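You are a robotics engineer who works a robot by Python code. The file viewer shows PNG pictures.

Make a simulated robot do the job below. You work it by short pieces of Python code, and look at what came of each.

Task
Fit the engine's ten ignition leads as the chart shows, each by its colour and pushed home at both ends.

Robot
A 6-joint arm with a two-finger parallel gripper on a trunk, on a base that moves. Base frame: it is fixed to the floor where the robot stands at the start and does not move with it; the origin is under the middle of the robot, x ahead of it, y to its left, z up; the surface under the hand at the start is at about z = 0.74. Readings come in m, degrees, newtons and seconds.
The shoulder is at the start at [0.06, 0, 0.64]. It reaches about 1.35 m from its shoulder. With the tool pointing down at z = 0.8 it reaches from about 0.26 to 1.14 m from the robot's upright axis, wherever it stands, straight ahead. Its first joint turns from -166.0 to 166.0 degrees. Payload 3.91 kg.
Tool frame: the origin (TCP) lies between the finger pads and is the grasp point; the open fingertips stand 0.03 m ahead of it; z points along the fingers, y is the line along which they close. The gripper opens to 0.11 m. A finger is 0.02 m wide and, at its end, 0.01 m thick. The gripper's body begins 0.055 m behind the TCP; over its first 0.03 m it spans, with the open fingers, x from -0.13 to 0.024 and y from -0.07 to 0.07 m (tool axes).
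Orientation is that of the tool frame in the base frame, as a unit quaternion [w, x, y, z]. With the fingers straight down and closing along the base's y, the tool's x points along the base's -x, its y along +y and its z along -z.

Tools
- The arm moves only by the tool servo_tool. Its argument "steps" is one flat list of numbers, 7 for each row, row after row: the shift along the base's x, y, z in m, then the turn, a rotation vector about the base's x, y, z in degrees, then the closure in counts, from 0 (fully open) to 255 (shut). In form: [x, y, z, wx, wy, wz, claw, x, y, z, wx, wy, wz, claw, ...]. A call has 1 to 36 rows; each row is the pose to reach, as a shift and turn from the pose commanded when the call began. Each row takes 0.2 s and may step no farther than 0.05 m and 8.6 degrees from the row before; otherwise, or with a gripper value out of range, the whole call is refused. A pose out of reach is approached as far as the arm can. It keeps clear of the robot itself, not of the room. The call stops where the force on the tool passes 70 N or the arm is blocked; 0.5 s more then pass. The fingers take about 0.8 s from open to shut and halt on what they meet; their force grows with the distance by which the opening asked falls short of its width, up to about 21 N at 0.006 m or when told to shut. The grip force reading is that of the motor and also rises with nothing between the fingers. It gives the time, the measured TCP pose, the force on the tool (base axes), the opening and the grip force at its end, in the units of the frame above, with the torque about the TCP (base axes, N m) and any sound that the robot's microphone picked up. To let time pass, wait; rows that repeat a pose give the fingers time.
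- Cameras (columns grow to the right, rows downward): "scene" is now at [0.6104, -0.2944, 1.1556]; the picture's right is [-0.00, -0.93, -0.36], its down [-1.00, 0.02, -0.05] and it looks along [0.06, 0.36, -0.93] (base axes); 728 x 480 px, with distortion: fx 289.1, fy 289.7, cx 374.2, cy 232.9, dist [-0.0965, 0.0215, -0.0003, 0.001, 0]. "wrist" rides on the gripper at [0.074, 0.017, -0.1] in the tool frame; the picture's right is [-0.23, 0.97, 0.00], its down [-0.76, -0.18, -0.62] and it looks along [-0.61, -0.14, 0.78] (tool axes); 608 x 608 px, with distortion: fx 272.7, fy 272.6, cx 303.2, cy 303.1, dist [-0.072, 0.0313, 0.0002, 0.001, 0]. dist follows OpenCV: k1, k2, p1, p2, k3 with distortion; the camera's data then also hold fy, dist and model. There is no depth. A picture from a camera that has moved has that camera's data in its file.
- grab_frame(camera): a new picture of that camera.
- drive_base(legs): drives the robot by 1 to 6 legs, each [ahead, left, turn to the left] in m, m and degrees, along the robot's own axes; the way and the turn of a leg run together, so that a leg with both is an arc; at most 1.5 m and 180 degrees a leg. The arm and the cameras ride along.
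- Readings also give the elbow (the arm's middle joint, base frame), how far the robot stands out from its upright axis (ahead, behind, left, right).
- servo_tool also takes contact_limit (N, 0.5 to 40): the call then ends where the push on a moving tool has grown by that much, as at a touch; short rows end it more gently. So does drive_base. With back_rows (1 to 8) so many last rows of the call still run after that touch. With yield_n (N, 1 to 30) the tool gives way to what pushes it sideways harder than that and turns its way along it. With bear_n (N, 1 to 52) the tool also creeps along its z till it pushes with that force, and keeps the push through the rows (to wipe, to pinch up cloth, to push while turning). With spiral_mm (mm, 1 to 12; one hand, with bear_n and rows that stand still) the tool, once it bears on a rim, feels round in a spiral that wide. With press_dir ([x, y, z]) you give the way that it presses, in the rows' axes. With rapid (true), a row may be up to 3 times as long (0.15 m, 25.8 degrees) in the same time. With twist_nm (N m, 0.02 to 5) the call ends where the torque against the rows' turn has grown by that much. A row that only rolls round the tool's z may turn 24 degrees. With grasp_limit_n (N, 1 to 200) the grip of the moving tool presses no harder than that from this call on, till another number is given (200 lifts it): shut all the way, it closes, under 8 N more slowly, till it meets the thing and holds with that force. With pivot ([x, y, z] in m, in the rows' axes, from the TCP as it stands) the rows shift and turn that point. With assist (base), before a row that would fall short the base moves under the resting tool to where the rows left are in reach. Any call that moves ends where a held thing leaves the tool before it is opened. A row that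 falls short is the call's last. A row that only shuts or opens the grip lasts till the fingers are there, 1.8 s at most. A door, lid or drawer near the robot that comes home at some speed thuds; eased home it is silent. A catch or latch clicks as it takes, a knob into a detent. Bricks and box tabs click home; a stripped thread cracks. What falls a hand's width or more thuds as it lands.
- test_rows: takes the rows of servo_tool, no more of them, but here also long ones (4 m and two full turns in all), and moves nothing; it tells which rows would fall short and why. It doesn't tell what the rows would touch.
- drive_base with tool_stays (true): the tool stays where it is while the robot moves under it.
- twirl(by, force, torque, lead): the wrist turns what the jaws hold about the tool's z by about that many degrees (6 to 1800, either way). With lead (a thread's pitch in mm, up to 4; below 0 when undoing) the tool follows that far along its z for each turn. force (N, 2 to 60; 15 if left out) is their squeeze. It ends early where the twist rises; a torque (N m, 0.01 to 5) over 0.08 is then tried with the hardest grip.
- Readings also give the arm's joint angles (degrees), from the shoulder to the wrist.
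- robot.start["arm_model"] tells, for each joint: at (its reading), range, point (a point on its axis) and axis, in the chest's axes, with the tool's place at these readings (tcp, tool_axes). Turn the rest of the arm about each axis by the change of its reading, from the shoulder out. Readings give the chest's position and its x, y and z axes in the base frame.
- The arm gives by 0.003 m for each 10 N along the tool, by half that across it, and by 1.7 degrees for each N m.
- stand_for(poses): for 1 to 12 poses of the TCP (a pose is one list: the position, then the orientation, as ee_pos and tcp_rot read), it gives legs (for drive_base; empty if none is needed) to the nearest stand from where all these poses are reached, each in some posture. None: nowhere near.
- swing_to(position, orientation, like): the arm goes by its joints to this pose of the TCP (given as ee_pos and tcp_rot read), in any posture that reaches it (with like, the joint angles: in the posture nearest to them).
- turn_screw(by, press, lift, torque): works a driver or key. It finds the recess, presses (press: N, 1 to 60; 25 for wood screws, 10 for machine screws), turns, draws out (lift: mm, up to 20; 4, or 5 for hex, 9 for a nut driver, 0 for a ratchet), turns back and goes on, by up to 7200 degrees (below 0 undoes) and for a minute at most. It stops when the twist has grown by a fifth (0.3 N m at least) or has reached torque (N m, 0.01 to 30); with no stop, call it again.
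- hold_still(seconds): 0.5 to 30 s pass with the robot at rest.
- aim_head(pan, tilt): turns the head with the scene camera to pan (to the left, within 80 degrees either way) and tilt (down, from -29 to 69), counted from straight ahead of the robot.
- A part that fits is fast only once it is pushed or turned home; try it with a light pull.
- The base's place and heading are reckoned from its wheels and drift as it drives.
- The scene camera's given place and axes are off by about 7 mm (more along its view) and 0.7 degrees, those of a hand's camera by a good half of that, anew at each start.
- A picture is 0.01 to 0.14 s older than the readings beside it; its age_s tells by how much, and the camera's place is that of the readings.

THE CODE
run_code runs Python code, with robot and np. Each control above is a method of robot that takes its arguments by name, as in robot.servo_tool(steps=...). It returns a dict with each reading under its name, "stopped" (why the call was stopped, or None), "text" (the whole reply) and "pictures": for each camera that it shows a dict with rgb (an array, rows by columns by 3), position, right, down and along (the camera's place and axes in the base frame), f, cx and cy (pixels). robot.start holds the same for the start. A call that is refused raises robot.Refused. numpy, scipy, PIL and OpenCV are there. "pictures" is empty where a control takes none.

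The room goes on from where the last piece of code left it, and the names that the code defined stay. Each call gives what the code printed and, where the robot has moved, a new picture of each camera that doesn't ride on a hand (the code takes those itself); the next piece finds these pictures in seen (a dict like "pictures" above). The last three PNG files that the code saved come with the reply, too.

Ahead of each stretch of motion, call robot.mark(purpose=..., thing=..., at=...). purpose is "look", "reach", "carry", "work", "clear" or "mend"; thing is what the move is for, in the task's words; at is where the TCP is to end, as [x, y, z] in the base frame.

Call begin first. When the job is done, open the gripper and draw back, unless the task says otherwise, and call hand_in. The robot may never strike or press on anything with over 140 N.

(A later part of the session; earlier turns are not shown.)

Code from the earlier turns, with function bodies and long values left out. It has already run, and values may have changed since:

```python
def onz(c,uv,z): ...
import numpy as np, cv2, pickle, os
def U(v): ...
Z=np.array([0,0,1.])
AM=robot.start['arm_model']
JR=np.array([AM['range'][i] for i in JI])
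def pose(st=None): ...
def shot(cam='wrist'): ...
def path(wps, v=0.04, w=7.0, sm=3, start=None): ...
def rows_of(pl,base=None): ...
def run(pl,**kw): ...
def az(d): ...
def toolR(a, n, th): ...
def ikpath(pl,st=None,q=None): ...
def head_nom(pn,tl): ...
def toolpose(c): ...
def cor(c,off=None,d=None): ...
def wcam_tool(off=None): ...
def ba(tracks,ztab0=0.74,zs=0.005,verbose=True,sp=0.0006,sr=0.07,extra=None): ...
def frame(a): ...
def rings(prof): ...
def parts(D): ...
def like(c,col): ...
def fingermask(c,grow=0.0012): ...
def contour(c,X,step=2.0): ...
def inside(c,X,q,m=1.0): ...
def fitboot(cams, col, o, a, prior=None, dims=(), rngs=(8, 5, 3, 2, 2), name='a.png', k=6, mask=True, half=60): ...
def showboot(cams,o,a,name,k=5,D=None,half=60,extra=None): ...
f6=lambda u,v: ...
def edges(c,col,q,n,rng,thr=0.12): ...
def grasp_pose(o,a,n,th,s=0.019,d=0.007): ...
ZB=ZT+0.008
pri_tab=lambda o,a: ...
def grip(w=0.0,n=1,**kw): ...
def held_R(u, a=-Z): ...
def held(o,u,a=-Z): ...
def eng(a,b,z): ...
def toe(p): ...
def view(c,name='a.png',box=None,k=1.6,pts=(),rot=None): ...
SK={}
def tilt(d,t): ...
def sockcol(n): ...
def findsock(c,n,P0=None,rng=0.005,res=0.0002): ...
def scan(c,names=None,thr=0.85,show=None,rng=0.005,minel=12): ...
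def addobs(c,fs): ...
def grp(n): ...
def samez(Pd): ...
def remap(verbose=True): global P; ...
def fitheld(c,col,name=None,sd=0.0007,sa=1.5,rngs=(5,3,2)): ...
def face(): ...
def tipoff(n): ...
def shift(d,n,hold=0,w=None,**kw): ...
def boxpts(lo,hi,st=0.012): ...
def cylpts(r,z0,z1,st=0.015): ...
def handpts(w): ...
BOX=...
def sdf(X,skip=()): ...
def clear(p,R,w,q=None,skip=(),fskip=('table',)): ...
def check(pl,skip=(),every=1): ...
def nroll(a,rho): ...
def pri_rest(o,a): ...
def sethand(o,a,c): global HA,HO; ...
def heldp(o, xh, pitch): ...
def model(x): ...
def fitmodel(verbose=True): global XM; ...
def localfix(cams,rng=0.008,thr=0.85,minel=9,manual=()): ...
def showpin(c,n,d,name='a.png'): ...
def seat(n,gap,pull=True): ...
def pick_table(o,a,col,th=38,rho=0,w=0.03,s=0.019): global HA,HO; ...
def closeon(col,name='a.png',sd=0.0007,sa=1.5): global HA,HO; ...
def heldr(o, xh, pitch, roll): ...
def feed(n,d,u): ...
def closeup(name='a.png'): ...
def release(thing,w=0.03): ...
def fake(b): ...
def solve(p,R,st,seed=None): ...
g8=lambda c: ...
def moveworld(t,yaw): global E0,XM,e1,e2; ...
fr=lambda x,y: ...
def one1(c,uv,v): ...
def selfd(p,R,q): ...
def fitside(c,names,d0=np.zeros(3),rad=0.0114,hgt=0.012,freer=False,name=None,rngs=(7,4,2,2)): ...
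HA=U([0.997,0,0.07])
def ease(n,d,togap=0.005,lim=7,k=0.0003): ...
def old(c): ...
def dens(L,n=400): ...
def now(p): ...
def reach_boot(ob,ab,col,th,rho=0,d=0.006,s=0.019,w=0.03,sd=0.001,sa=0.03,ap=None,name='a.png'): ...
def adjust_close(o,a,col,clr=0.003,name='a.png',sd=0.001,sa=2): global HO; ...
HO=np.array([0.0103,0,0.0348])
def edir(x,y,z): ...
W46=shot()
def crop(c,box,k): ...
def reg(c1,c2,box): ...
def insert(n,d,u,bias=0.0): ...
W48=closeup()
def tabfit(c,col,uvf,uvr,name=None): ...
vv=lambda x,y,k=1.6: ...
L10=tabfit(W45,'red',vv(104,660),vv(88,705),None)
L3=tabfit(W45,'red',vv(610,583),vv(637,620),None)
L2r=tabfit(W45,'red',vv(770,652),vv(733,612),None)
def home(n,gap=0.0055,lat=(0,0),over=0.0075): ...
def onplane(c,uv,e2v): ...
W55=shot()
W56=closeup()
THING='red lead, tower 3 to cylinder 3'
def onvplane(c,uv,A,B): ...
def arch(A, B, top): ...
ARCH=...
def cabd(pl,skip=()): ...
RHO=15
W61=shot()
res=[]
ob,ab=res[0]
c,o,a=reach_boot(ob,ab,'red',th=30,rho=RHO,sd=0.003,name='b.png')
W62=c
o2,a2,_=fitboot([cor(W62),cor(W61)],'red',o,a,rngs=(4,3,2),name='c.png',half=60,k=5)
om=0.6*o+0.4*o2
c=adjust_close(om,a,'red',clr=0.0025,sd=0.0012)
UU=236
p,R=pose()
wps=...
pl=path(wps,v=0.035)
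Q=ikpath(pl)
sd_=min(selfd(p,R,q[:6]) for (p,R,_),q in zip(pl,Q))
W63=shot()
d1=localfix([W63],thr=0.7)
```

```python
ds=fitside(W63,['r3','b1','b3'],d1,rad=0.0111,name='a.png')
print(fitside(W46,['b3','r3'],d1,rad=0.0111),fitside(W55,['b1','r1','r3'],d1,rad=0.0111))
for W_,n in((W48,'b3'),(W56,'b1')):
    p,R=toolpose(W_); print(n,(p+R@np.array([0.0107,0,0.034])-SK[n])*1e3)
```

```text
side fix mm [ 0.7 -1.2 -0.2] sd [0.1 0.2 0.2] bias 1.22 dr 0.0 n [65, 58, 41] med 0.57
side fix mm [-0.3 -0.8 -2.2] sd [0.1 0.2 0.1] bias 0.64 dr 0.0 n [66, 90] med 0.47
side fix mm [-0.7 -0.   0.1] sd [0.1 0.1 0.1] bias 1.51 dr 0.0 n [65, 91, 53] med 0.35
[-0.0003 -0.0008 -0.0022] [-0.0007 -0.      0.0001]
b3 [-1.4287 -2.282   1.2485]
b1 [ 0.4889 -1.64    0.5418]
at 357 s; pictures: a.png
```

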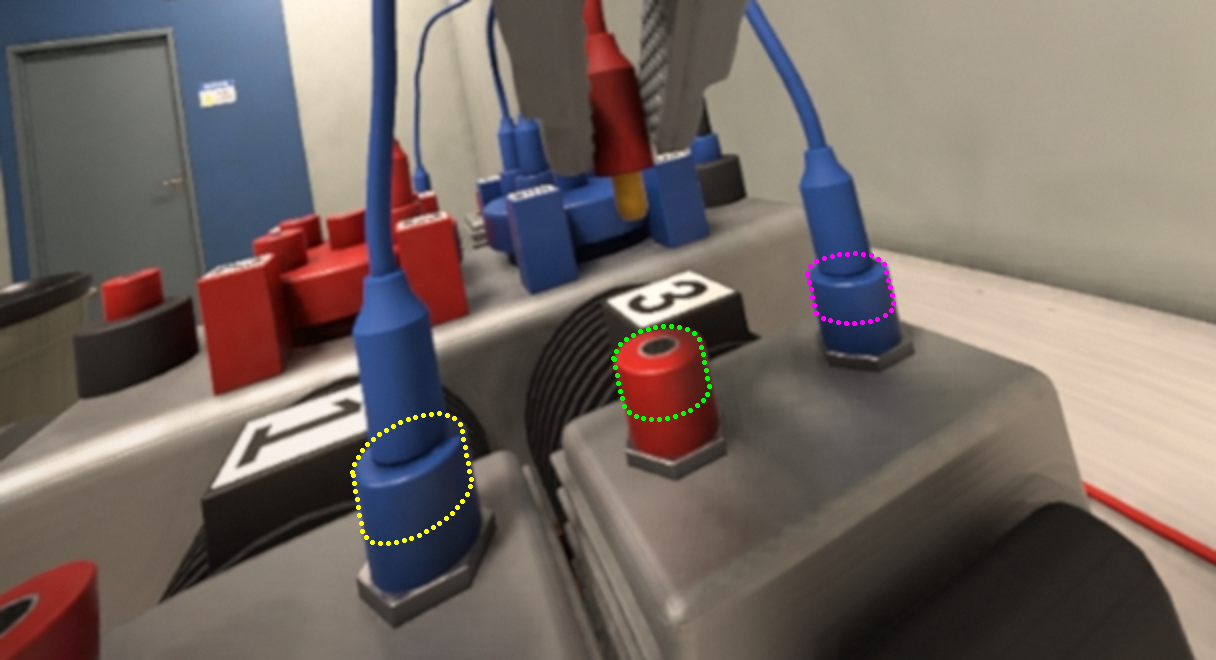

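```python
d=np.array([0.0011,0.0012,-0.0005])
ok=insert('r3',d,UU); print(ok); W64=closeup()
p,R=toolpose(W64); print((p+R@HO-SK['r3'])*1e3)
```

```text
t 358.5 stop None p [0.7135, 0.0094, 0.9597] F [0.1, 0.2, -1.0] T [-0.02, 0.01, 0.02] w 0.015 21.0 q [55.8, 8.6, 0.0, 101.5, 51.1, 96.7, -119.7] out [0.596, 0.305, 0.305, 0.614]
  >> joints allow a turn about the tool's z of: [290.0, -50.0]
t 359.5 stop None p [0.7149, 0.0113, 0.9489] F [0.3, 0.9, 4.2] T [0.16, -0.11, 0.01] w 0.015 20.8 q [55.8, 9.0, 0.0, 102.4, 51.2, 96.2, -120.6] out [0.595, 0.305, 0.305, 0.614]
  >> joints allow a turn about the tool's z of: [290.0, -50.0]
gap mm 8.0
t 360.8 stop None p [0.7128, 0.0099, 0.9407] F [2.1, 4.3, 23.2] T [0.55, -0.34, -0.01] w 0.015 20.5 q [56.0, 9.5, 0.0, 103.0, 51.8, 96.0, -121.7] out [0.594, 0.305, 0.305, 0.615]
  >> joints allow a turn about the tool's z of: [290.0, -50.0] | heard: snap
t 361.9 stop None p [0.7133, 0.0088, 0.9405] F [4.3, 6.6, -9.6] T [0.03, 0.01, 0.04] w 0.015 20.7 q [55.8, 9.1, 0.0, 102.9, 51.0, 95.7, -121.2] out [0.596, 0.305, 0.305, 0.614]
  >> mean force: [3.02, 6.82, -8.54] | joints allow a turn about the tool's z of: [290.0, -50.0]
rose mm -0.2
True
[-0.8363 -2.9499  0.0384]
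at 362 s; pictures: scene, a.png
```

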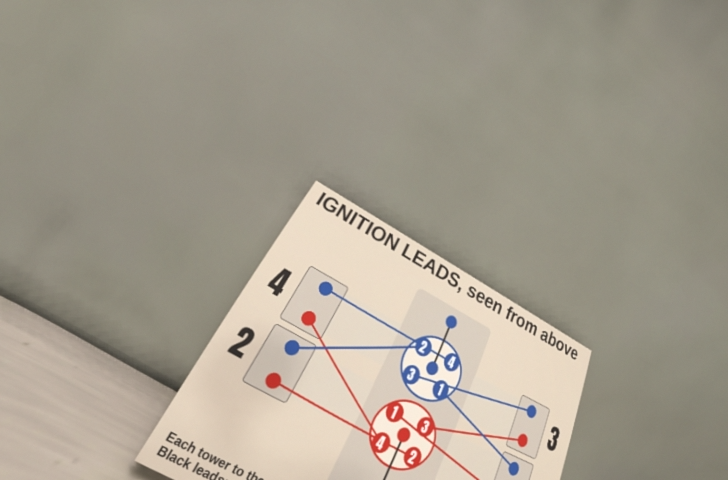

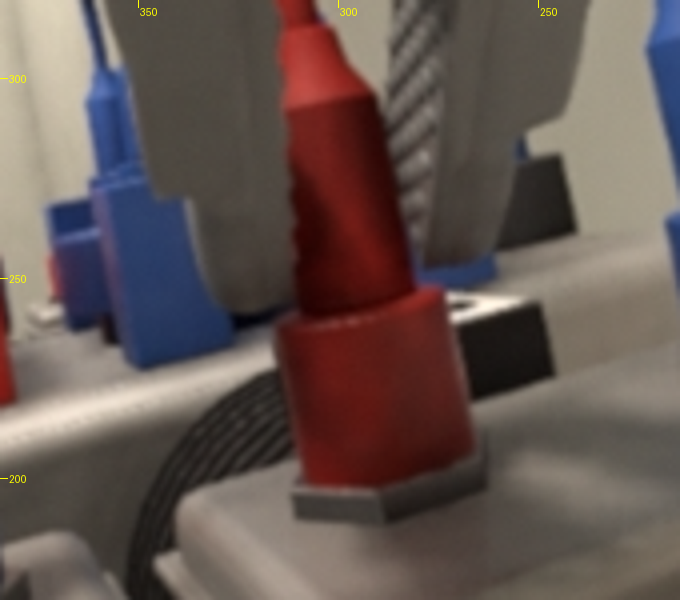

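```python
hp=handpts(0.03)
for k,X in hp.items(): print(k,len(X),X.min(0),X.max(0))
print(BOX)
print(AM['joints'] if 'joints' in AM else AM)
print(JR)
def tabopt(name,o,a,ths=(38,30,20,10),rhos=(0,),seed=None):
    for th in ths:
        for rho in rhos:
            pg,Rg=grasp_pose(o,a,nroll(a,rho),th); pl=path([(eng(0,-.45,1.05),toolR(az(170),Z,0),0.03),(pg+0.15*Z,Rg,0.03),(pg,Rg,0.03)]); q=ikpath(pl)[-1]
            cl=clear(pg,Rg,0.03,q[:6]); print(name,th,rho,np.round(q[:6]),round(q[6],4),selfd(pg,Rg,q[:6]),{k:v for k,v in cl.items() if v[0]<0.05})
tabopt('L10 left',*L10,ths=(38,))
tabopt('L3 left',*L3,ths=(38,))
tabopt('L2 right',*L2r)
L3r=(eng(0.19,-0.70,ZB),az(252)); L10r=(eng(-0.22,-0.645,ZB),az(252))
tabopt('L3 right',*L3r,ths=(38,)); tabopt('L10 right',*L10r,ths=(38,))
```

```text
body 484 [-0.035 -0.07  -0.125] [ 0.035  0.07  -0.055]
wrist 200 [-0.048 -0.048 -0.255] [ 0.048  0.048 -0.12 ]
cam 176 [ 0.03   -0.0087 -0.1288] [ 0.1071  0.045  -0.0837]
head 408 [-0.127  -0.0903 -0.1734] [-0.043   0.046  -0.0768]
fing 448 [-0.0095 -0.034  -0.055 ] [0.0095 0.034  0.03  ]
{'case': ([-0.205, -0.068, 0.74], [0.207, 0.075, 0.882]), 'rheads': ([-0.122, -0.26, 0.7785], [0.11, 0, 0.892]), 'rcov': ([-0.105, -0.274, 0.8], [0.095, 0, 0.868]), 'lheads': ([-0.11, 0, 0.7785], [0.125, 0.2655, 0.892]), 'lcov': ([-0.095, 0, 0.797], [0.11, 0.281, 0.872]), 'labs': ([-0.08, -0.185, 0.8], [0.08, 0.19, 0.902]), 'dist': ([-0.122, -0.078, 0.8], [0.122, 0.085, 0.941]), 'pulley': ([-0.235, -0.055, 0.76], [-0.2, 0.06, 0.87]), 'foot': ([0.13, -0.115, 0.7], [0.2, 0.12, 0.748]), 'foot2': ([-0.2, -0.115, 0.7], [-0.13, 0.12, 0.748]), 'chart': ([0.318, -0.675, 0.74], [0.46, -0.248, 0.87]), 'table': ([-0.27, -0.89, 0.6], [0.46, 0.318, 0.7393]), 'bench': ([-1, -2, 0.6], [0.5, -0.9, 0.85]), 'wall':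 ([0.47, -2, 0], [1, 2, 2]), 'chart2': ([0.345, -0.675, 0.87], [0.46, -0.248, 0.94]), 'chart3': ([0.375, -0.675, 0.94], [0.46, -0.248, 1.01]), 'chart4': ([0.405, -0.675, 1.01], [0.46, -0.248, 1.1])}
{'at': [37.19, -4.44, 0.0, 90.02, 0.06, 94.35, -37.18], 'range': [[-164.0, 164.0], [-84.0, 118.0], [0.0, 0.0], [2.0, 147.0], [-164.0, 164.0], [-115.0, 115.0], [-172.0, 172.0]], 'point': [[-0.0011, 0.0005, -0.1493], [-0.0015, 0.0006, 0.0007], [-0.0128, 0.0092, 0.1779], [-0.0027, 0.0011, 0.5953], [0.1334, -0.1022, 0.6553], [0.4289, -0.3264, 0.6849], [0.4292, -0.3265, 0.6149]], 'axis': [[0.0023, -0.001, -1.0], [0.6045, 0.7966, 0.0006], [0.0, 0.0, 0.0], [0.6045, 0.7966, 0.0006], [0.794, -0.6026, 0.0796], [0.6044, 0.7966, 0.0016], [0.004, -0.001, -1.0]], 'slides': [False, False, False, False, False, False, False], 'tcp': [0.4297, -0.3266, 0.4799], 'tool_axes': [[-1.0, 0.0001, -0.004], [0.0001, 1.0, -0.001], [0.004, -0.001, -1.0]]}
[[-164.  164.]
 [ -84.  118.]
 [   2.  147.]
 [-164.  164.]
 [-115.  115.]
 [-172.  172.]]
L10 left 38 0 [ 63.  -5. 133.  26.  82.  34.] 0.0 0.057 {'body': (0.0366, 'rheads'), 'head': (0.0183, 'table')}
L3 left 38 0 [46. 28. 89. 33. 84. 51.] 0.0 0.057 {'body': (0.0091, 'rcov'), 'head': (0.0134, 'table'), 'fing': (0.028, 'rheads'), 'arm': (0.0471, 'r3')}
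L2 right 38 0 [ 30.  28.  90. -43.  62. -81.] 0.0 0.057 {'body': (-0.0021, 'chart'), 'wrist': (0.0292, 'chart'), 'head': (0.0129, 'table'), 'fing': (0.0334, 'chart'), 'arm': (0.0265, 'b3')}
L2 right 30 0 [ 32.  27.  88. -34.  61. -88.] 0.0 0.057 {'body': (-0.0023, 'chart'), 'wrist': (0.024, 'chart'), 'head': (0.0272, 'chart'), 'fing': (0.0333, 'chart'), 'arm': (0.0177, 'b3')}
L2 right 20 0 [ 35.  28.  86. -22.  62. -97.] 0.0 0.057 {'body': (-0.0026, 'chart'), 'wrist': (0.0248, 'chart'), 'head': (0.0127, 'chart'), 'fing': (0.0332, 'chart'), 'arm': (0.0147, 'b3')}
L2 right 10 0 [  37.   29.   83.  -11.   65. -105.] 0.0 0.057 {'body': (-0.0031, 'chart'), 'wrist': (0.0279, 'chart'), 'head': (-0.0038, 'chart'), 'fing': (0.0331, 'chart'), 'arm': (0.0198, 'b3')}
L3 right 38 0 [  55.   36.   76.  -39.   50. -107.] 0.0 0.057 {'head': (0.0131, 'table')}
L10 right 38 0 [  74.    7.  120.  -46.   27. -111.] 0.0 0.057 {'head': (0.0131, 'table')}
at 362 s; pictures: none, as the robot has not moved
```

```python
ARCH['R3']=arch(SK['R3'],SK['r3'],1.12)
pg,Rg=grasp_pose(*L10,Z,38)
p,R=pose(); w0=(p-0.045*R[:,2]+[0,0,0.02],R,0.03)
wps=[w0,(eng(-.03,-.365,1.0),toolR(az(205),Z,-20),0.032),(eng(-.19,-.35,0.96),toolR(az(140),Z,0),0.034),(eng(-.235,-.25,0.89),toolR(az(90),Z,25),0.034),(pg+[0,0,0.06],Rg,0.034)]
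pl=path(wps); check(pl); cabd(pl); Q=ikpath(pl); sd_=min(selfd(p,R,q[:6]) for (p,R,_),q in zip(pl,Q)); print(sd_,clear(pg,Rg,0.03,Q[-1,:6]))
print(robot.test_rows(steps=rows_of(pl))['text'][:600]) if len(pl)<=36 else print(len(pl))
```

```text
rows 32 clear {'body': (0.0336, 'rheads', 29), 'wrist': (0.0679, 'rheads', 31), 'cam': (0.0845, 'rheads', 31), 'head': (0.0669, 'rheads', 30), 'fing': (-0.0034, 'r3', 0), 'arm': (0.1037, 'rheads', 31)} | joint room [101.0, 75.0, 18.0, 113.0, 17.0, 51.0] ikerr 0.0000 max step 7.0 q end [63.0, -8.0, 129.0, 25.0, 88.0, 37.0]
cables {'B1': (np.float64(0.034), 'fing', 0), 'B3': (np.float64(0.047), 'fing', 0), 'B2': (np.float64(0.269), 'fing', 0), 'Bc': (np.float64(0.233), 'fing', 0), 'R3': (np.float64(0.01), 'fing', 0)}
0.032 {'body': (0.0366, 'rheads'), 'wrist': (0.0594, 'rheads'), 'cam': (0.067, 'rheads'), 'head': (0.0183, 'table'), 'fing': (0.0593, 'foot2'), 'arm': (0.1037, 'rheads')}
every row is in reach
at 362 s; pictures: scene
```

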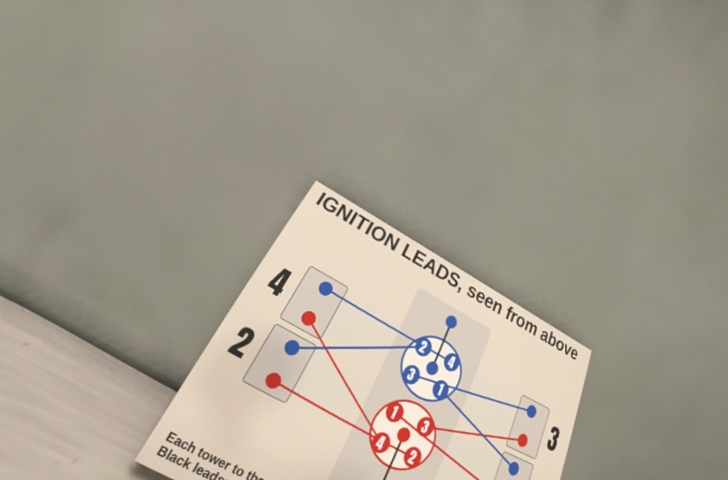

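```python
w0=release(THING); wps[0]=w0
THING='red lead, tower 1 to cylinder 1'
robot.mark(purpose='reach',thing=THING,at=pg.tolist())
r=run(path(wps)); W65=shot()
o,a,_=fitboot([cor(W65)],'red',*L10,prior=pri_tab,rngs=(14,10,6,3,2),name='a.png',half=110,k=4); print(toe(o))
pg,Rg=grasp_pose(o,a,Z,38); print(robot.test_rows(steps=rows_of(path([(pg-0.005*Z,Rg,0.03)])))['text'][:300])
```

```text
t 363.4 stop None p [0.7144, 0.0104, 0.9404] F [0.0, 0.7, 0.0] T [-0.03, -0.01, 0.01] w 0.03 0.1 q [55.7, 9.1, 0.0, 103.0, 50.9, 95.5, -121.1] out [0.597, 0.305, 0.305, 0.613]
  >> mean force: [-0.16, 0.2, -0.83] | joints allow a turn about the tool's z of: [290.0, -50.0]
t 370.0 stop None p [0.492, 0.1343, 0.8352] F [-0.4, -0.5, 0.7] T [0.01, -0.02, 0.0] w 0.0331 0.0 q [62.8, -8.3, 0.0, 128.4, 25.0, 89.4, 36.9] out [0.355, 0.305, 0.305, 0.473]
  >> joints allow a turn about the tool's z of: [130.0, -210.0]
fit o [0.5037 0.1654 0.7473] a [ 0.308   0.9514 -0.0007] az 72.1 el -0.0 n 102 med 0.13 sd mm [0.1 0.1 0.3] deg [0.6 0.3] {} bias [0.4 0.1]
[-0.2332 -0.1697  0.7473]
every row is in reach
at 370 s; pictures: scene, a.png
```

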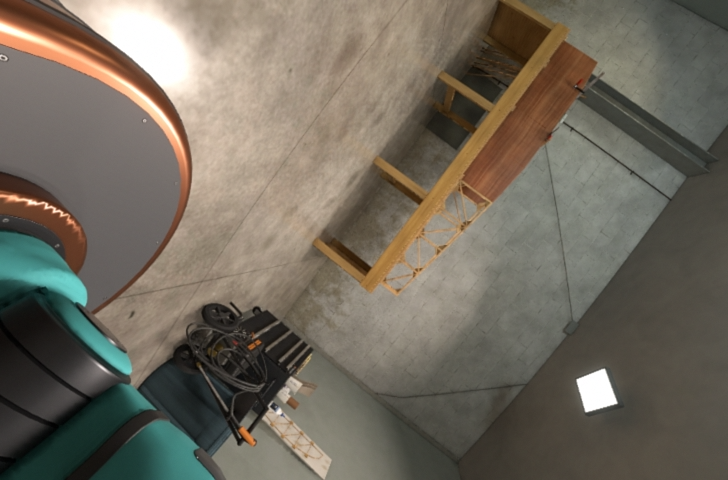

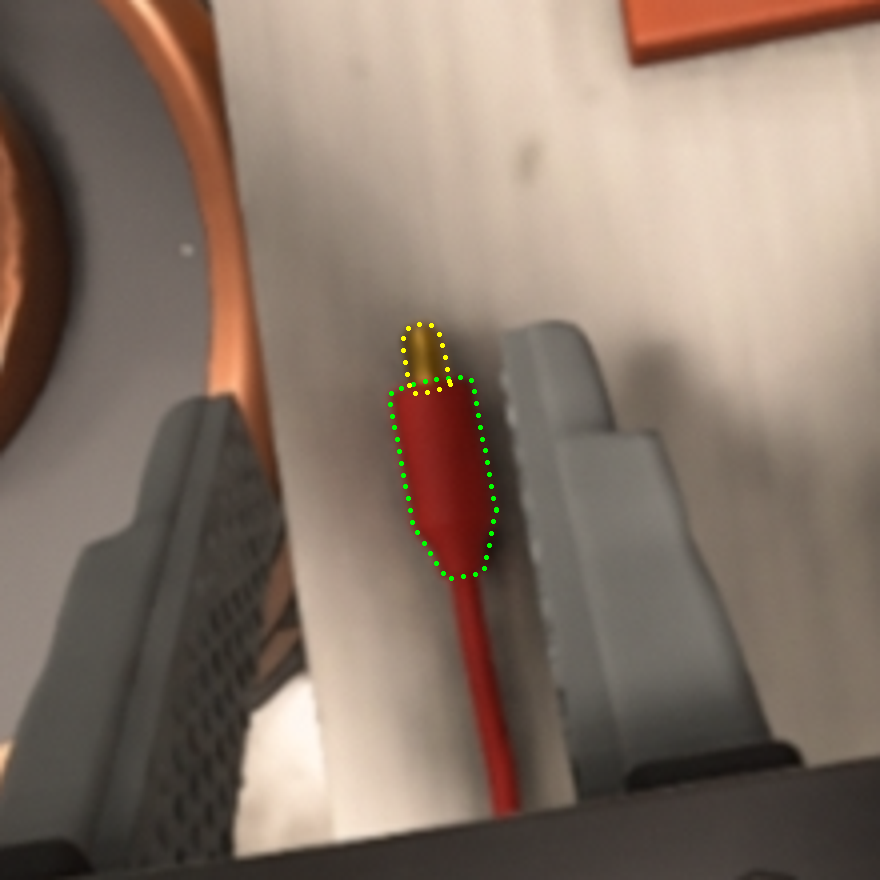

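```python
c,o,a=pick_table(o,a,'red',w=0.028); c=adjust_close(o,a,'red',clr=0.002,sd=0.0007,sa=1.5); print(HO,HA)
f0=face(); UU=146
wps=[(*heldr(f0+0.03*Z,72,0,-3),0),(*heldr(eng(-.225,-.24,.87),72,0,-30),0),(*heldr(eng(-.17,-.33,1.0),70,10,-72),0),(*heldr(eng(-.095,-.33,1.11),69,28,-90),0),(*heldr(eng(-.07,-.27,1.125),68,40,-90),0),(*heldr(eng(-.07,-.19,1.125),66,47,-90),0),(*heldr(eng(-.07,-.11,1.115),64,52,-90),0)]
pl=path(wps); check(pl); cabd(pl)
wps2=[(*heldr(eng(-.066,-.03,1.08),60,64,-90),0),(*heldr(eng(-.05,.02,1.03),57,80,-90),0),(*held(SK['R1']+0.045*Z,UU),0)]
pl2=path(wps2,start=pl[-1][:2],v=0.03); check(pl2); cabd(pl2)
Q=ikpath(pl+pl2); print(np.round(Q[::4],1)); print(min(selfd(p,R,q[:6]) for (p,R,_),q in zip(pl+pl2,Q))); print(clear(*held(SK['R1'],UU),0.03,Q[-1,:6]))
```

```text
t 371.2 stop None p [0.4947, 0.1377, 0.7754] F [0.2, -0.2, 0.1] T [0.01, 0.0, 0.04] w 0.0276 0.1 q [62.4, -5.2, 0.0, 132.6, 25.7, 82.5, 33.8] out [0.358, 0.305, 0.305, 0.47]
  >> joints allow a turn about the tool's z of: [130.0, -200.0]
t 372.5 stop stopped in row 3: the force on the tool changed by as much as was asked; the commanded pose now lies on the row's line, as far along as the tool got p [0.495, 0.1391, 0.7694] F [-0.9, -0.9, 1.3] T [0.05, 0.04, -0.01] w 0.0276 0.0 q [62.4, -4.8, 0.0, 133.0, 25.7, 81.9, 33.5] out [0.358, 0.305, 0.305, 0.47]
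  >> joints allow a turn about the tool's z of: [130.0, -200.0] | stopped in row 3: the force on the tool changed by as much as was asked; the commanded pose now lies on the row's line, as far along as the tool got
finger low 0.7399
fit o [0.5037 0.1672 0.7477] a [ 0.3051  0.9523 -0.0076] az 72.2 el -0.4 n 147 med 0.20 sd mm [0.1 0.1 0.3] deg [0.5 0.2] {} bias [ 0.1 -0. ]
before closing [ 0.0098 -0.0003  0.0352] [ 0.7832 -0.      0.6217]
theta 38.443036746011664
corner clearance mm 3.1 shift [-0.  0.  0.]
t 373.1 stop None p [0.495, 0.1389, 0.7694] F [0.3, 0.1, 0.7] T [0.02, -0.05, 0.01] w 0.0143 21.2 q [62.4, -4.8, 0.0, 132.9, 25.7, 81.9, 33.6] out [0.358, 0.305, 0.305, 0.47]
  >> mean force: [0.21, 0.7, 0.95] | joints allow a turn about the tool's z of: [130.0, -200.0]
fit o [0.5044 0.1669 0.7476] a [ 0.3041  0.9523 -0.024 ] az 72.3 el -1.4 n 67 med 0.17 sd mm [0.1 0.2 0.7] deg [1.1 0.4] {} bias [0. 0.]
in tool [0.0098 0.0004 0.0353] [ 0.7723 -0.0011  0.6353] shift mm (a,n,y) [ 0.1 -0.1  0.4] lean [-1.  -0.1]
corner clearance mm 3.2
[0.0099 0.     0.0353] [0.7832 0.     0.6217]
rows 23 clear {'body': (0.0385, 'rheads', 0), 'wrist': (0.0623, 'rheads', 0), 'cam': (0.073, 'rheads', 0), 'head': (0.027, 'table', 0), 'fing': (0.0611, 'foot2', 0), 'arm': (0.0814, 'rheads', 0)} | joint room [81.0, 60.0, 14.0, 93.0, 22.0, 138.0] ikerr 0.0001 max step 6.0 q end [49.0, -24.0, 115.0, 54.0, 56.0, -24.0]
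cables {'B1': (np.float64(0.044), 'fing', 20), 'B3': (np.float64(0.135), 'fing', 22), 'B2': (np.float64(0.229), 'fing', 22), 'Bc': (np.float64(0.195), 'fing', 22), 'R3': (np.float64(0.054), 'fing', 22)}
rows 10 clear {'body': (0.0908, 'R4', 9), 'wrist': (0.1249, 'cR', 9), 'cam': (0.0765, 'cR', 9), 'head': (0.127, 'R3', 9), 'fing': (0.0323, 'R3', 9), 'arm': (0.1647, 'cR', 9)} | joint room [116.0, 56.0, 23.0, 111.0, 61.0, 122.0] ikerr 0.0001 max step 16.0 q end [5.0, -23.0, 124.0, -38.0, 37.0, 50.0]
cables {'B1': (np.float64(0.059), 'fing', 0), 'B3': (np.float64(0.068), 'fing', 9), 'B2': (np.float64(0.104), 'body', 9), 'Bc': (np.float64(0.103), 'fing', 9), 'R3': (np.float64(0.029), 'fing', 5)}
[[ 62.7  -5.5 132.6  26.6  82.5  32.9   0. ]
 [ 73.8  -9.2 127.2  37.9  88.   13.9   0. ]
 [ 81.   -8.4 121.4  53.2  90.9  -6.3   0. ]
 [ 82.3  -6.4 114.6  68.1  92.7 -23.5   0. ]
 [ 73.1  -9.3 106.7  69.6  83.2 -34.2   0. ]
 [ 55.4 -21.6 113.3  58.4  61.8 -28.1   0. ]
 [ 44.1 -25.8 116.5  48.7  50.1 -19.9   0. ]
 [ 19.  -27.4 120.8   2.3  33.3  18.6   0. ]
 [  4.7 -22.9 123.9 -37.7  37.3  50.    0. ]]
0.057
{'body': (0.0465, 'R4'), 'wrist': (0.0824, 'cR'), 'cam': (0.0486, 'cR'), 'head': (0.0902, 'R3'), 'fing': (0.0061, 'R1'), 'arm': (0.1647, 'cR')}
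at 373 s; pictures: scene, a.png
```

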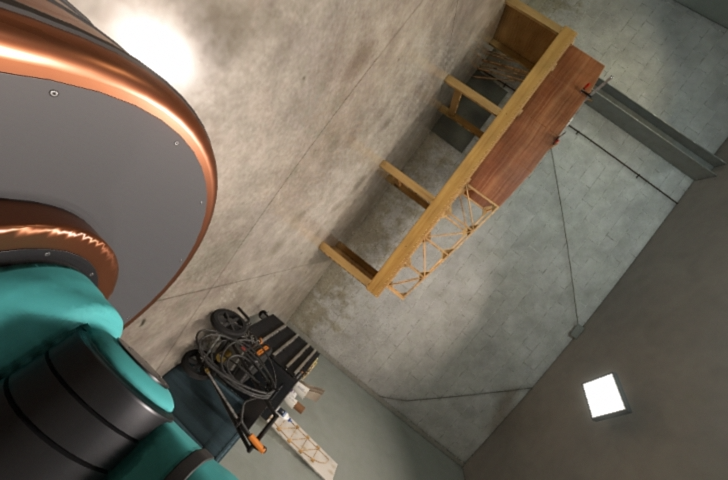

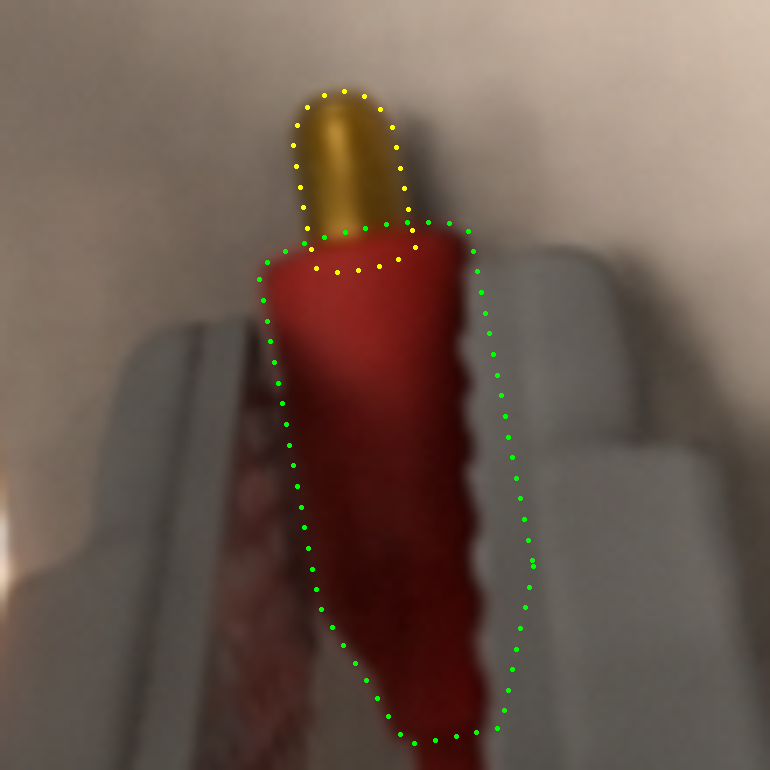

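```python
robot.mark(purpose='carry',thing=THING,at=held(SK['R1']+0.045*Z,UU)[0].tolist())
r=run(pl); W66=shot(); S66=shot('scene'); view(W66,'a.png')
```

```text
t 378.3 stop None p [0.6515, 0.1574, 1.14] F [-0.9, 0.6, -0.9] T [0.05, 0.02, 0.02] w 0.0143 21.1 q [49.9, -24.2, 0.0, 114.8, 54.8, 56.4, -24.0] out [0.499, 0.305, 0.305, 0.416]
  >> joints allow a turn about the tool's z of: [190.0, -140.0]
at 380 s; pictures: scene, a.png
```

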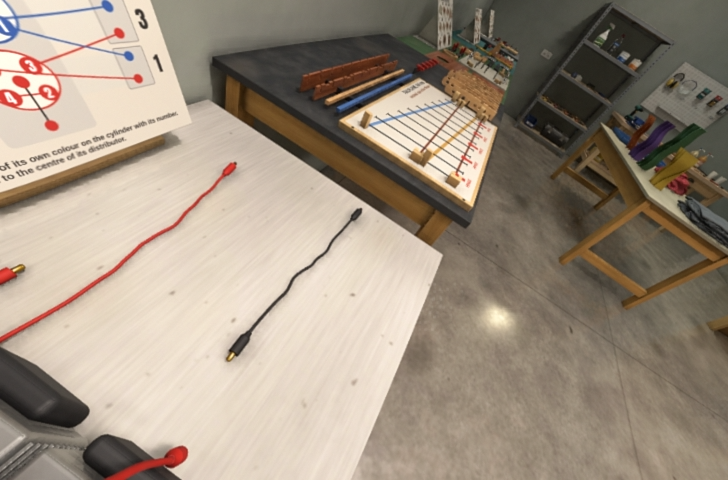

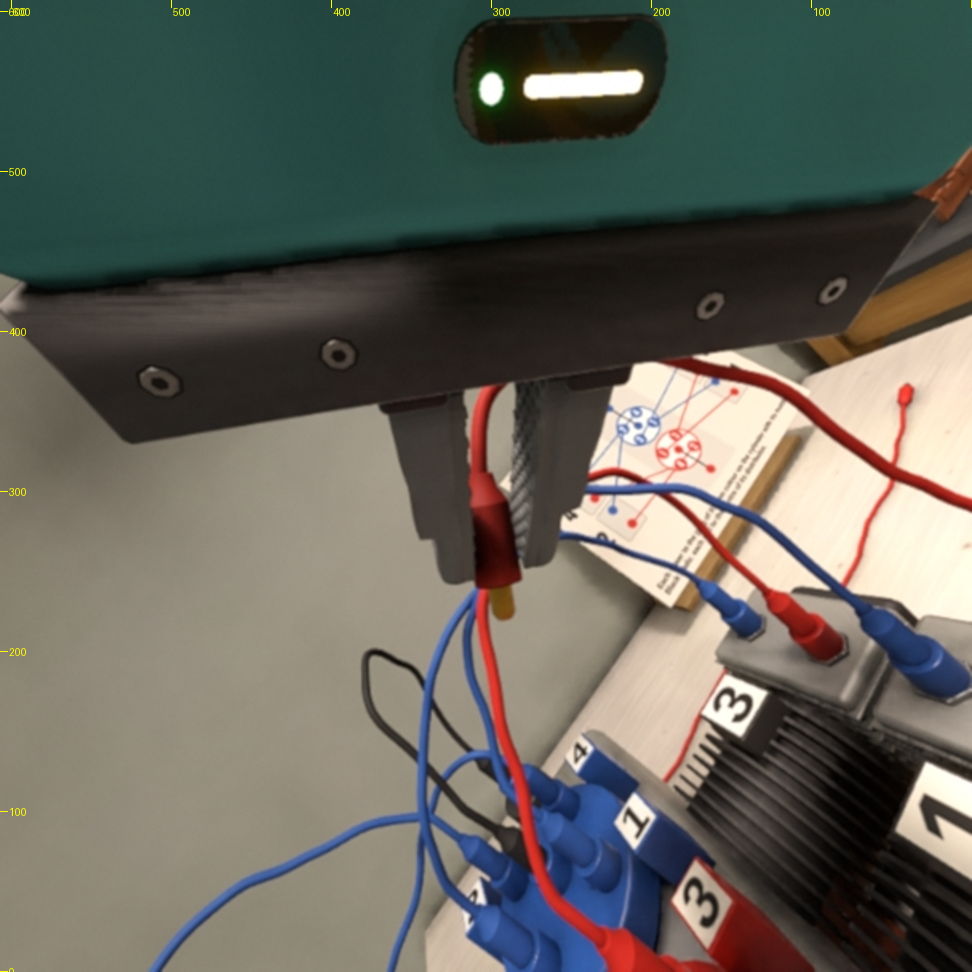

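```python
r=run(path(wps2,v=0.03)); W67=shot(); S67=shot('scene')
d=localfix([W67]); ho,ha=fitheld(W67,'red',name='c.png'); view(W67,'a.png')
```

```text
t 385.7 stop None p [0.7368, 0.2978, 1.0169] F [0.2, 0.0, -0.8] T [0.02, 0.04, 0.02] w 0.0143 20.3 q [5.2, -23.4, 0.0, 124.2, -37.0, 36.9, 49.1] out [0.582, 0.305, 0.305, 0.305]
  >> joints allow a turn about the tool's z of: [120.0, -220.0]
{'R1': (0.94, [-0.8, -1.0]), 'Rc': (0.97, [-1.0, -1.0]), 'R4': (0.94, [-0.6, -1.2]), 'R2': (0.97, [-0.8, -1.0])}
true minus read, mm [0.7 1.2 0. ] sd [0.3 0.4 0.3] rot [-0.02 -0.01  0.03] res [0.1 0.4 0.3 0.1]
fit o [0.7553 0.2863 0.9873] a [ 0.0233 -0.0248 -0.9994] az 313.3 el -88.0 n 70 med 0.18 sd mm [0.5 0.5 0.2] deg [0.8 0.9] {} bias [-0.   0.2]
in tool [0.0097 0.0006 0.0354] [ 0.7625 -0.0118  0.6469] shift mm (a,n,y) [-0.1 -0.3  0.6] lean [-1.9 -0.7]
at 386 s; pictures: scene, c.png, a.png
```

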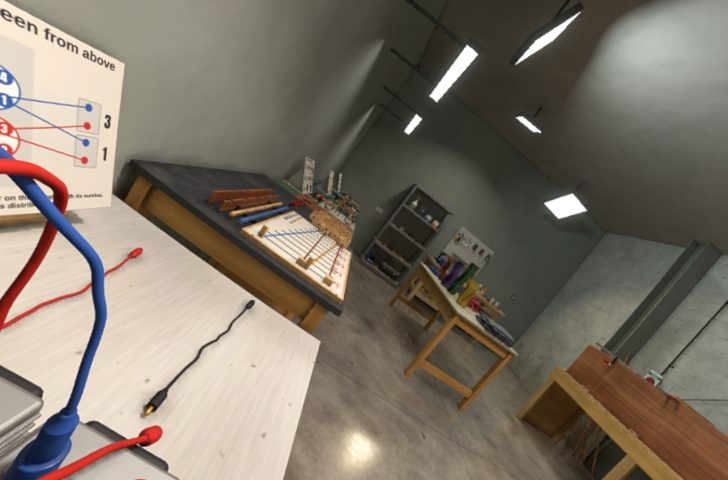

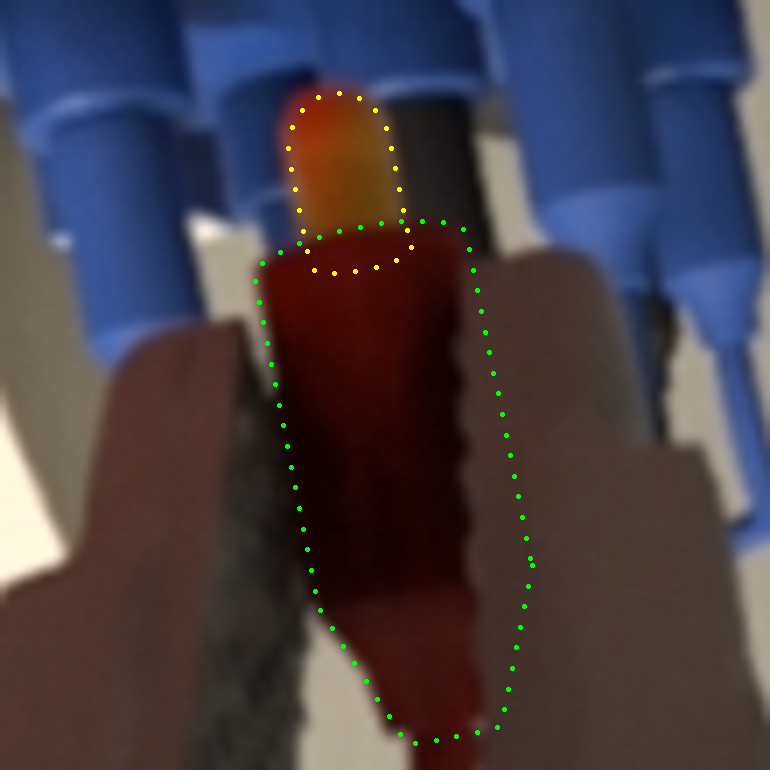

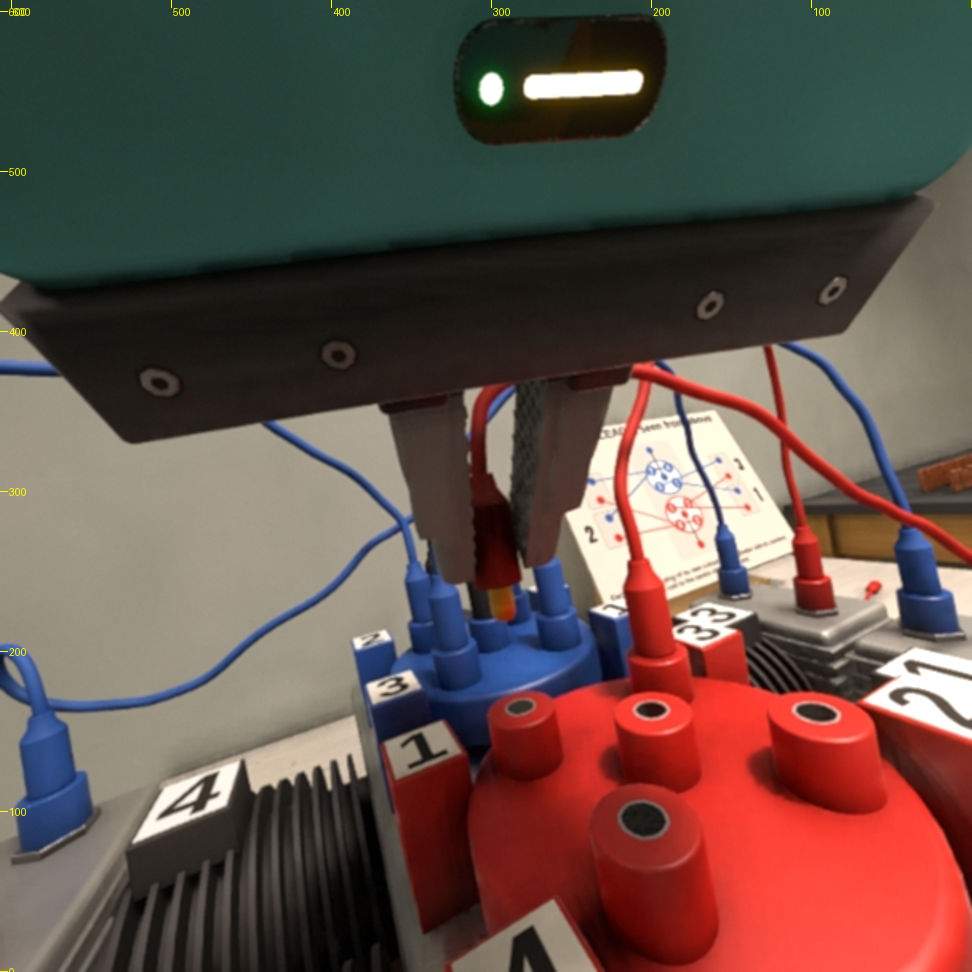

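```python
HO=HO+np.array([0,0.0003,0])
ok=insert('R1',d,UU,bias=0.0005); print(ok); W68=closeup(); S68=shot('scene')
p,R=toolpose(W68); print((p+R@HO-SK['R1'])*1e3)
```

```text
t 387.0 stop None p [0.7395, 0.2975, 0.9914] F [0.0, -0.4, -1.2] T [0.03, -0.02, 0.01] w 0.0143 20.7 q [5.2, -22.8, 0.0, 126.5, -39.5, 34.6, 52.2] out [0.585, 0.305, 0.305, 0.305]
  >> joints allow a turn about the tool's z of: [120.0, -220.0]
t 388.4 stop stopped in row 3: the force on the tool changed by as much as was asked; the commanded pose now lies on the row's line, as far along as the tool got p [0.7396, 0.2984, 0.9838] F [-2.2, 0.1, -1.1] T [0.01, 0.12, -0.04] w 0.0143 21.4 q [5.2, -22.6, 0.0, 127.2, -40.1, 34.2, 52.9] out [0.584, 0.305, 0.305, 0.305]
  >> joints allow a turn about the tool's z of: [120.0, -220.0] | stopped in row 3: the force on the tool changed by as much as was asked; the commanded pose now lies on the row's line, as far along as the tool got
gap mm 10.0
t 389.4 stop None p [0.7391, 0.2982, 0.9797] F [0.0, -0.8, 4.3] T [-0.09, -0.08, 0.02] w 0.0143 20.7 q [5.1, -22.7, 0.0, 127.6, -41.0, 33.7, 53.8] out [0.584, 0.305, 0.305, 0.305]
  >> joints allow a turn about the tool's z of: [120.0, -220.0]
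lat [-0.0006  0.    ] gap mm 6.2
t 391.1 stop None p [0.7389, 0.2974, 0.9738] F [-1.0, 0.0, 11.6] T [-0.22, -0.26, -0.01] w 0.0143 21.0 q [5.1, -22.6, 0.0, 128.5, -42.8, 32.7, 55.7] out [0.584, 0.305, 0.305, 0.305]
  >> joints allow a turn about the tool's z of: [110.0, -220.0] | heard: snap
t 392.3 stop None p [0.7387, 0.2981, 0.9739] F [-4.2, 0.2, -5.9] T [0.06, 0.24, -0.05] w 0.0143 20.8 q [5.1, -22.4, 0.0, 128.0, -41.0, 33.6, 54.0] out [0.584, 0.305, 0.305, 0.305]
  >> mean force: [-4.58, 0.04, -5.15] | joints allow a turn about the tool's z of: [110.0, -220.0]
rose mm 0.1
True
[-1.2076 -0.3286  0.0323]
at 392 s; pictures: scene, a.png
```

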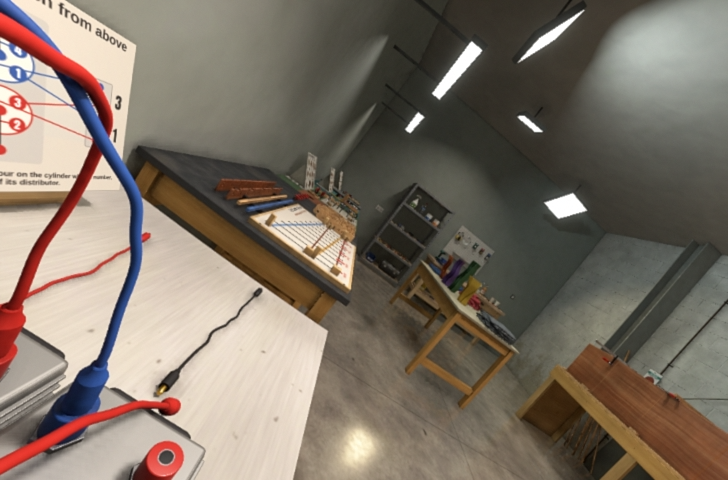

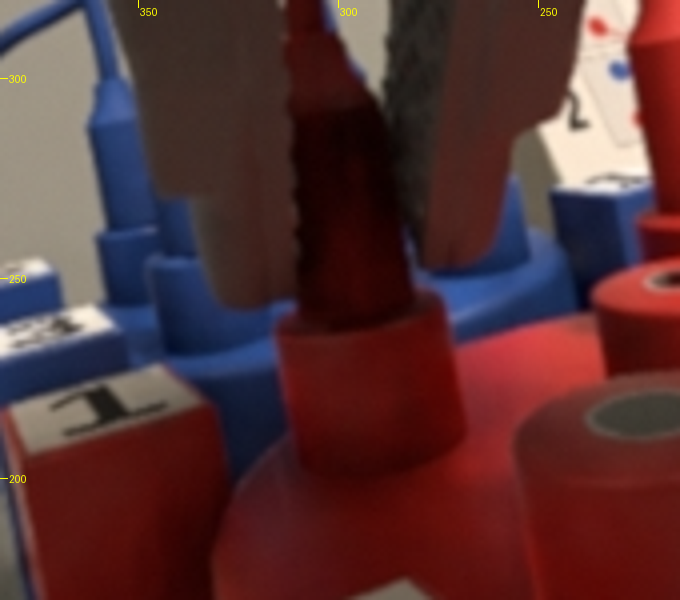

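```python
c=cor(S68)
for z in (0.85,0.86,0.87): print(toe(onz(c,(172,406),z)))
ab=edir(0,-np.cos(np.radians(42)),-np.sin(np.radians(42))); ob=onz(c,(173,406),0.853)
o,a,_=fitboot([c],'red',ob,ab,prior=lambda o,a:[(o-ob)@U(ob-S68['position'])/0.004,*( (a-ab)/0.2)],rngs=(8,5,3,2),name='a.png',half=40,k=8,mask=False)
print(toe(o)); ob,ab=o,a
for th in (30,20,10):
    for rho in (0,15,25):
        pg,Rg=grasp_pose(o,a,nroll(a,rho),th,d=0.006); q=ikpath(path([(eng(-.15,-.28,1.0),toolR(az(208),Z,-42),0.032),(pg,Rg,0.03)]))[-1,:6]
        print(th,rho,np.round(q),selfd(pg,Rg,q),{k:v for k,v in clear(pg,Rg,0.03,q).items() if v[0]<0.05}); cabd([(pg,Rg,0.03)],skip=('B2','Bc','B3'))
```

```text
[-0.0805 -0.3074  0.85  ]
[-0.0814 -0.2989  0.86  ]
[-0.0824 -0.2904  0.87  ]
fit o [ 0.5986 -0.015   0.8521] a [-0.3046 -0.6119 -0.7299] az 243.5 el -46.9 n 43 med 0.08 sd mm [0.7 2.5 3. ] deg [0.6 1.4] {} bias [-0.6  0. ]
[-0.081  -0.3053  0.8521]
30 0 [  56.    2.  109.   15.   79. -125.] 0.044 {'head': (0.0368, 'r3'), 'fing': (0.0118, 'rcov')}
cables {'B1': (np.float64(0.006), 'head', 0), 'R3': (np.float64(0.016), 'head', 0)}
30 15 [  58.   -3.  114.   22.   68. -122.] 0.052 {'head': (0.0469, 'b1'), 'fing': (0.0073, 'rcov')}
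cables {'B1': (np.float64(0.006), 'head', 0), 'R3': (np.float64(0.032), 'head', 0)}
30 25 [  60.   -6.  118.   27.   60. -121.] 0.056 {'body': (0.047, 'rheads'), 'fing': (0.0047, 'rcov')}
cables {'B1': (np.float64(0.013), 'head', 0), 'R3': (np.float64(0.045), 'head', 0)}
20 0 [  59.    4.  108.   22.   84. -129.] 0.039 {'fing': (0.0118, 'rcov')}
cables {'B1': (np.float64(0.023), 'head', 0), 'R3': (np.float64(0.033), 'head', 0)}
20 15 [  62.   -1.  114.   31.   73. -128.] 0.047 {'fing': (0.0073, 'rcov')}
cables {'B1': (np.float64(0.031), 'head', 0), 'R3': (np.float64(0.056), 'head', 0)}
20 25 [  63.   -4.  118.   37.   66. -129.] 0.052 {'fing': (0.0047, 'rcov')}
cables {'B1': (np.float64(0.037), 'head', 0), 'R3': (np.float64(0.069), 'head', 0)}
10 0 [  62.    6.  108.   29.   90. -132.] 0.033 {'fing': (0.0117, 'rcov')}
cables {'B1': (np.float64(0.05), 'head', 0), 'R3': (np.float64(0.059), 'head', 0)}
10 15 [  65.    2.  113.   38.   80. -134.] 0.042 {'fing': (0.0072, 'rcov')}
cables {'B1': (np.float64(0.057), 'head', 0), 'R3': (np.float64(0.082), 'head', 0)}
10 25 [  66.   -1.  118.   45.   73. -136.] 0.047 {'fing': (0.0046, 'rcov')}
cables {'B1': (np.float64(0.062), 'head', 0), 'R3': (np.float64(0.096), 'head', 0)}
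at 392 s; pictures: a.png
```

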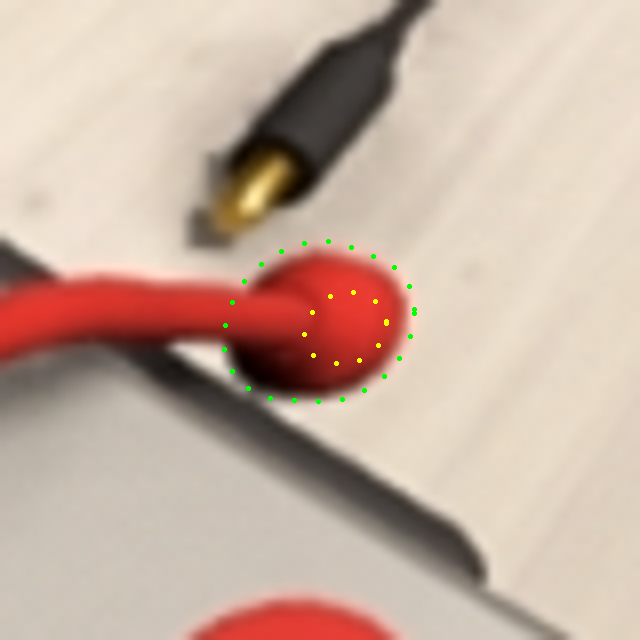

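```python
TH,RHO=19,5
pg,Rg=grasp_pose(ob,ab,nroll(ab,RHO),TH,d=0.006)
p,R=pose(); w0=(p-0.04*R[:,2]+[0,0,0.02],R,0.03)
wps=[w0,(eng(-.16,-.04,1.06),toolR(az(168),Z,-48),0.03),(eng(-.18,-.22,1.03),toolR(az(200),Z,-40),0.032),(eng(-.13,-.33,.98),toolR(az(226),Z,-32),0.032),(pg-0.055*Rg[:,2],Rg,0.032,0.03)]
pl=path(wps); check(pl); cabd(pl); Q=ikpath(pl); sd_=min(selfd(p,R,q[:6]) for (p,R,_),q in zip(pl,Q)); print(sd_); assert sd_>0.025
w0=release(THING); wps[0]=w0
robot.mark(purpose='reach',thing='free end of the red lead from tower 1',at=pg.tolist())
r=run(path(wps)); W69=shot(); view(W69,'a.png')
o1,a1,_=fitboot([cor(W69)],'red',ob,ab,prior=lambda o,a:[*((o-ob)/0.006),*((a-ab)/0.15)],rngs=(14,10,8,5,3,2),name='b.png',half=60,k=6)
o2,a2,_=fitboot([cor(W69),cor(S68)],'red',o1,a1,rngs=(5,3,2),name='c.png',half=60,k=4)
print(toe(o1),toe(o2))
```

```text
rows 18 clear {'body': (0.059, 'dist', 0), 'wrist': (0.094, 'cR', 0), 'cam': (0.0553, 'cR', 0), 'head': (0.1034, 'R3', 0), 'fing': (-0.0043, 'R1', 0), 'arm': (0.1349, 'cR', 0)} | joint room [98.0, 51.0, 20.0, 122.0, 25.0, 43.0] ikerr 0.0001 max step 26.0 q end [63.0, 2.0, 105.0, 25.0, 87.0, -129.0]
cables {'B1': (np.float64(0.058), 'head', 17), 'B3': (np.float64(0.075), 'fing', 0), 'B2': (np.float64(0.108), 'head', 0), 'Bc': (np.float64(0.111), 'fing', 0), 'R3': (np.float64(0.041), 'fing', 0)}
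0.037
t 393.2 stop None p [0.7392, 0.2985, 0.9738] F [0.0, 0.3, -1.0] T [0.0, -0.04, -0.01] w 0.0304 0.2 q [5.0, -22.3, 0.0, 127.9, -41.1, 33.9, 54.1] out [0.589, 0.305, 0.305, 0.305]
  >> mean force: [0.08, -0.35, -0.12] | joints allow a turn about the tool's z of: [110.0, -220.0]
t 397.4 stop None p [0.5788, -0.0418, 0.9344] F [0.1, 0.2, 0.8] T [0.02, 0.0, 0.0] w 0.0315 0.0 q [62.9, 2.2, 0.0, 104.6, 25.3, 87.6, -128.7] out [0.494, 0.305, 0.305, 0.606]
  >> joints allow a turn about the tool's z of: [300.0, -40.0]
fit o [ 0.6007 -0.0254  0.8392] a [-0.2237 -0.5304 -0.8177] az 247.1 el -54.9 n 88 med 0.11 sd mm [1.9 2.1 2.7] deg [5.4 3.4] {} bias [1.2 0.1]
fit o [ 0.5995 -0.0271  0.8396] a [-0.2551 -0.5706 -0.7806] az 245.9 el -51.3 n 141 med 0.22 sd mm [0.2 0.2 0.2] deg [1.1 0.8] {} bias [1.3 0.4 1.9 0. ]
[-0.0753 -0.3142  0.8392] [-0.0759 -0.3162  0.8396]
at 397 s; pictures: scene, a.png, b.png, c.png
```

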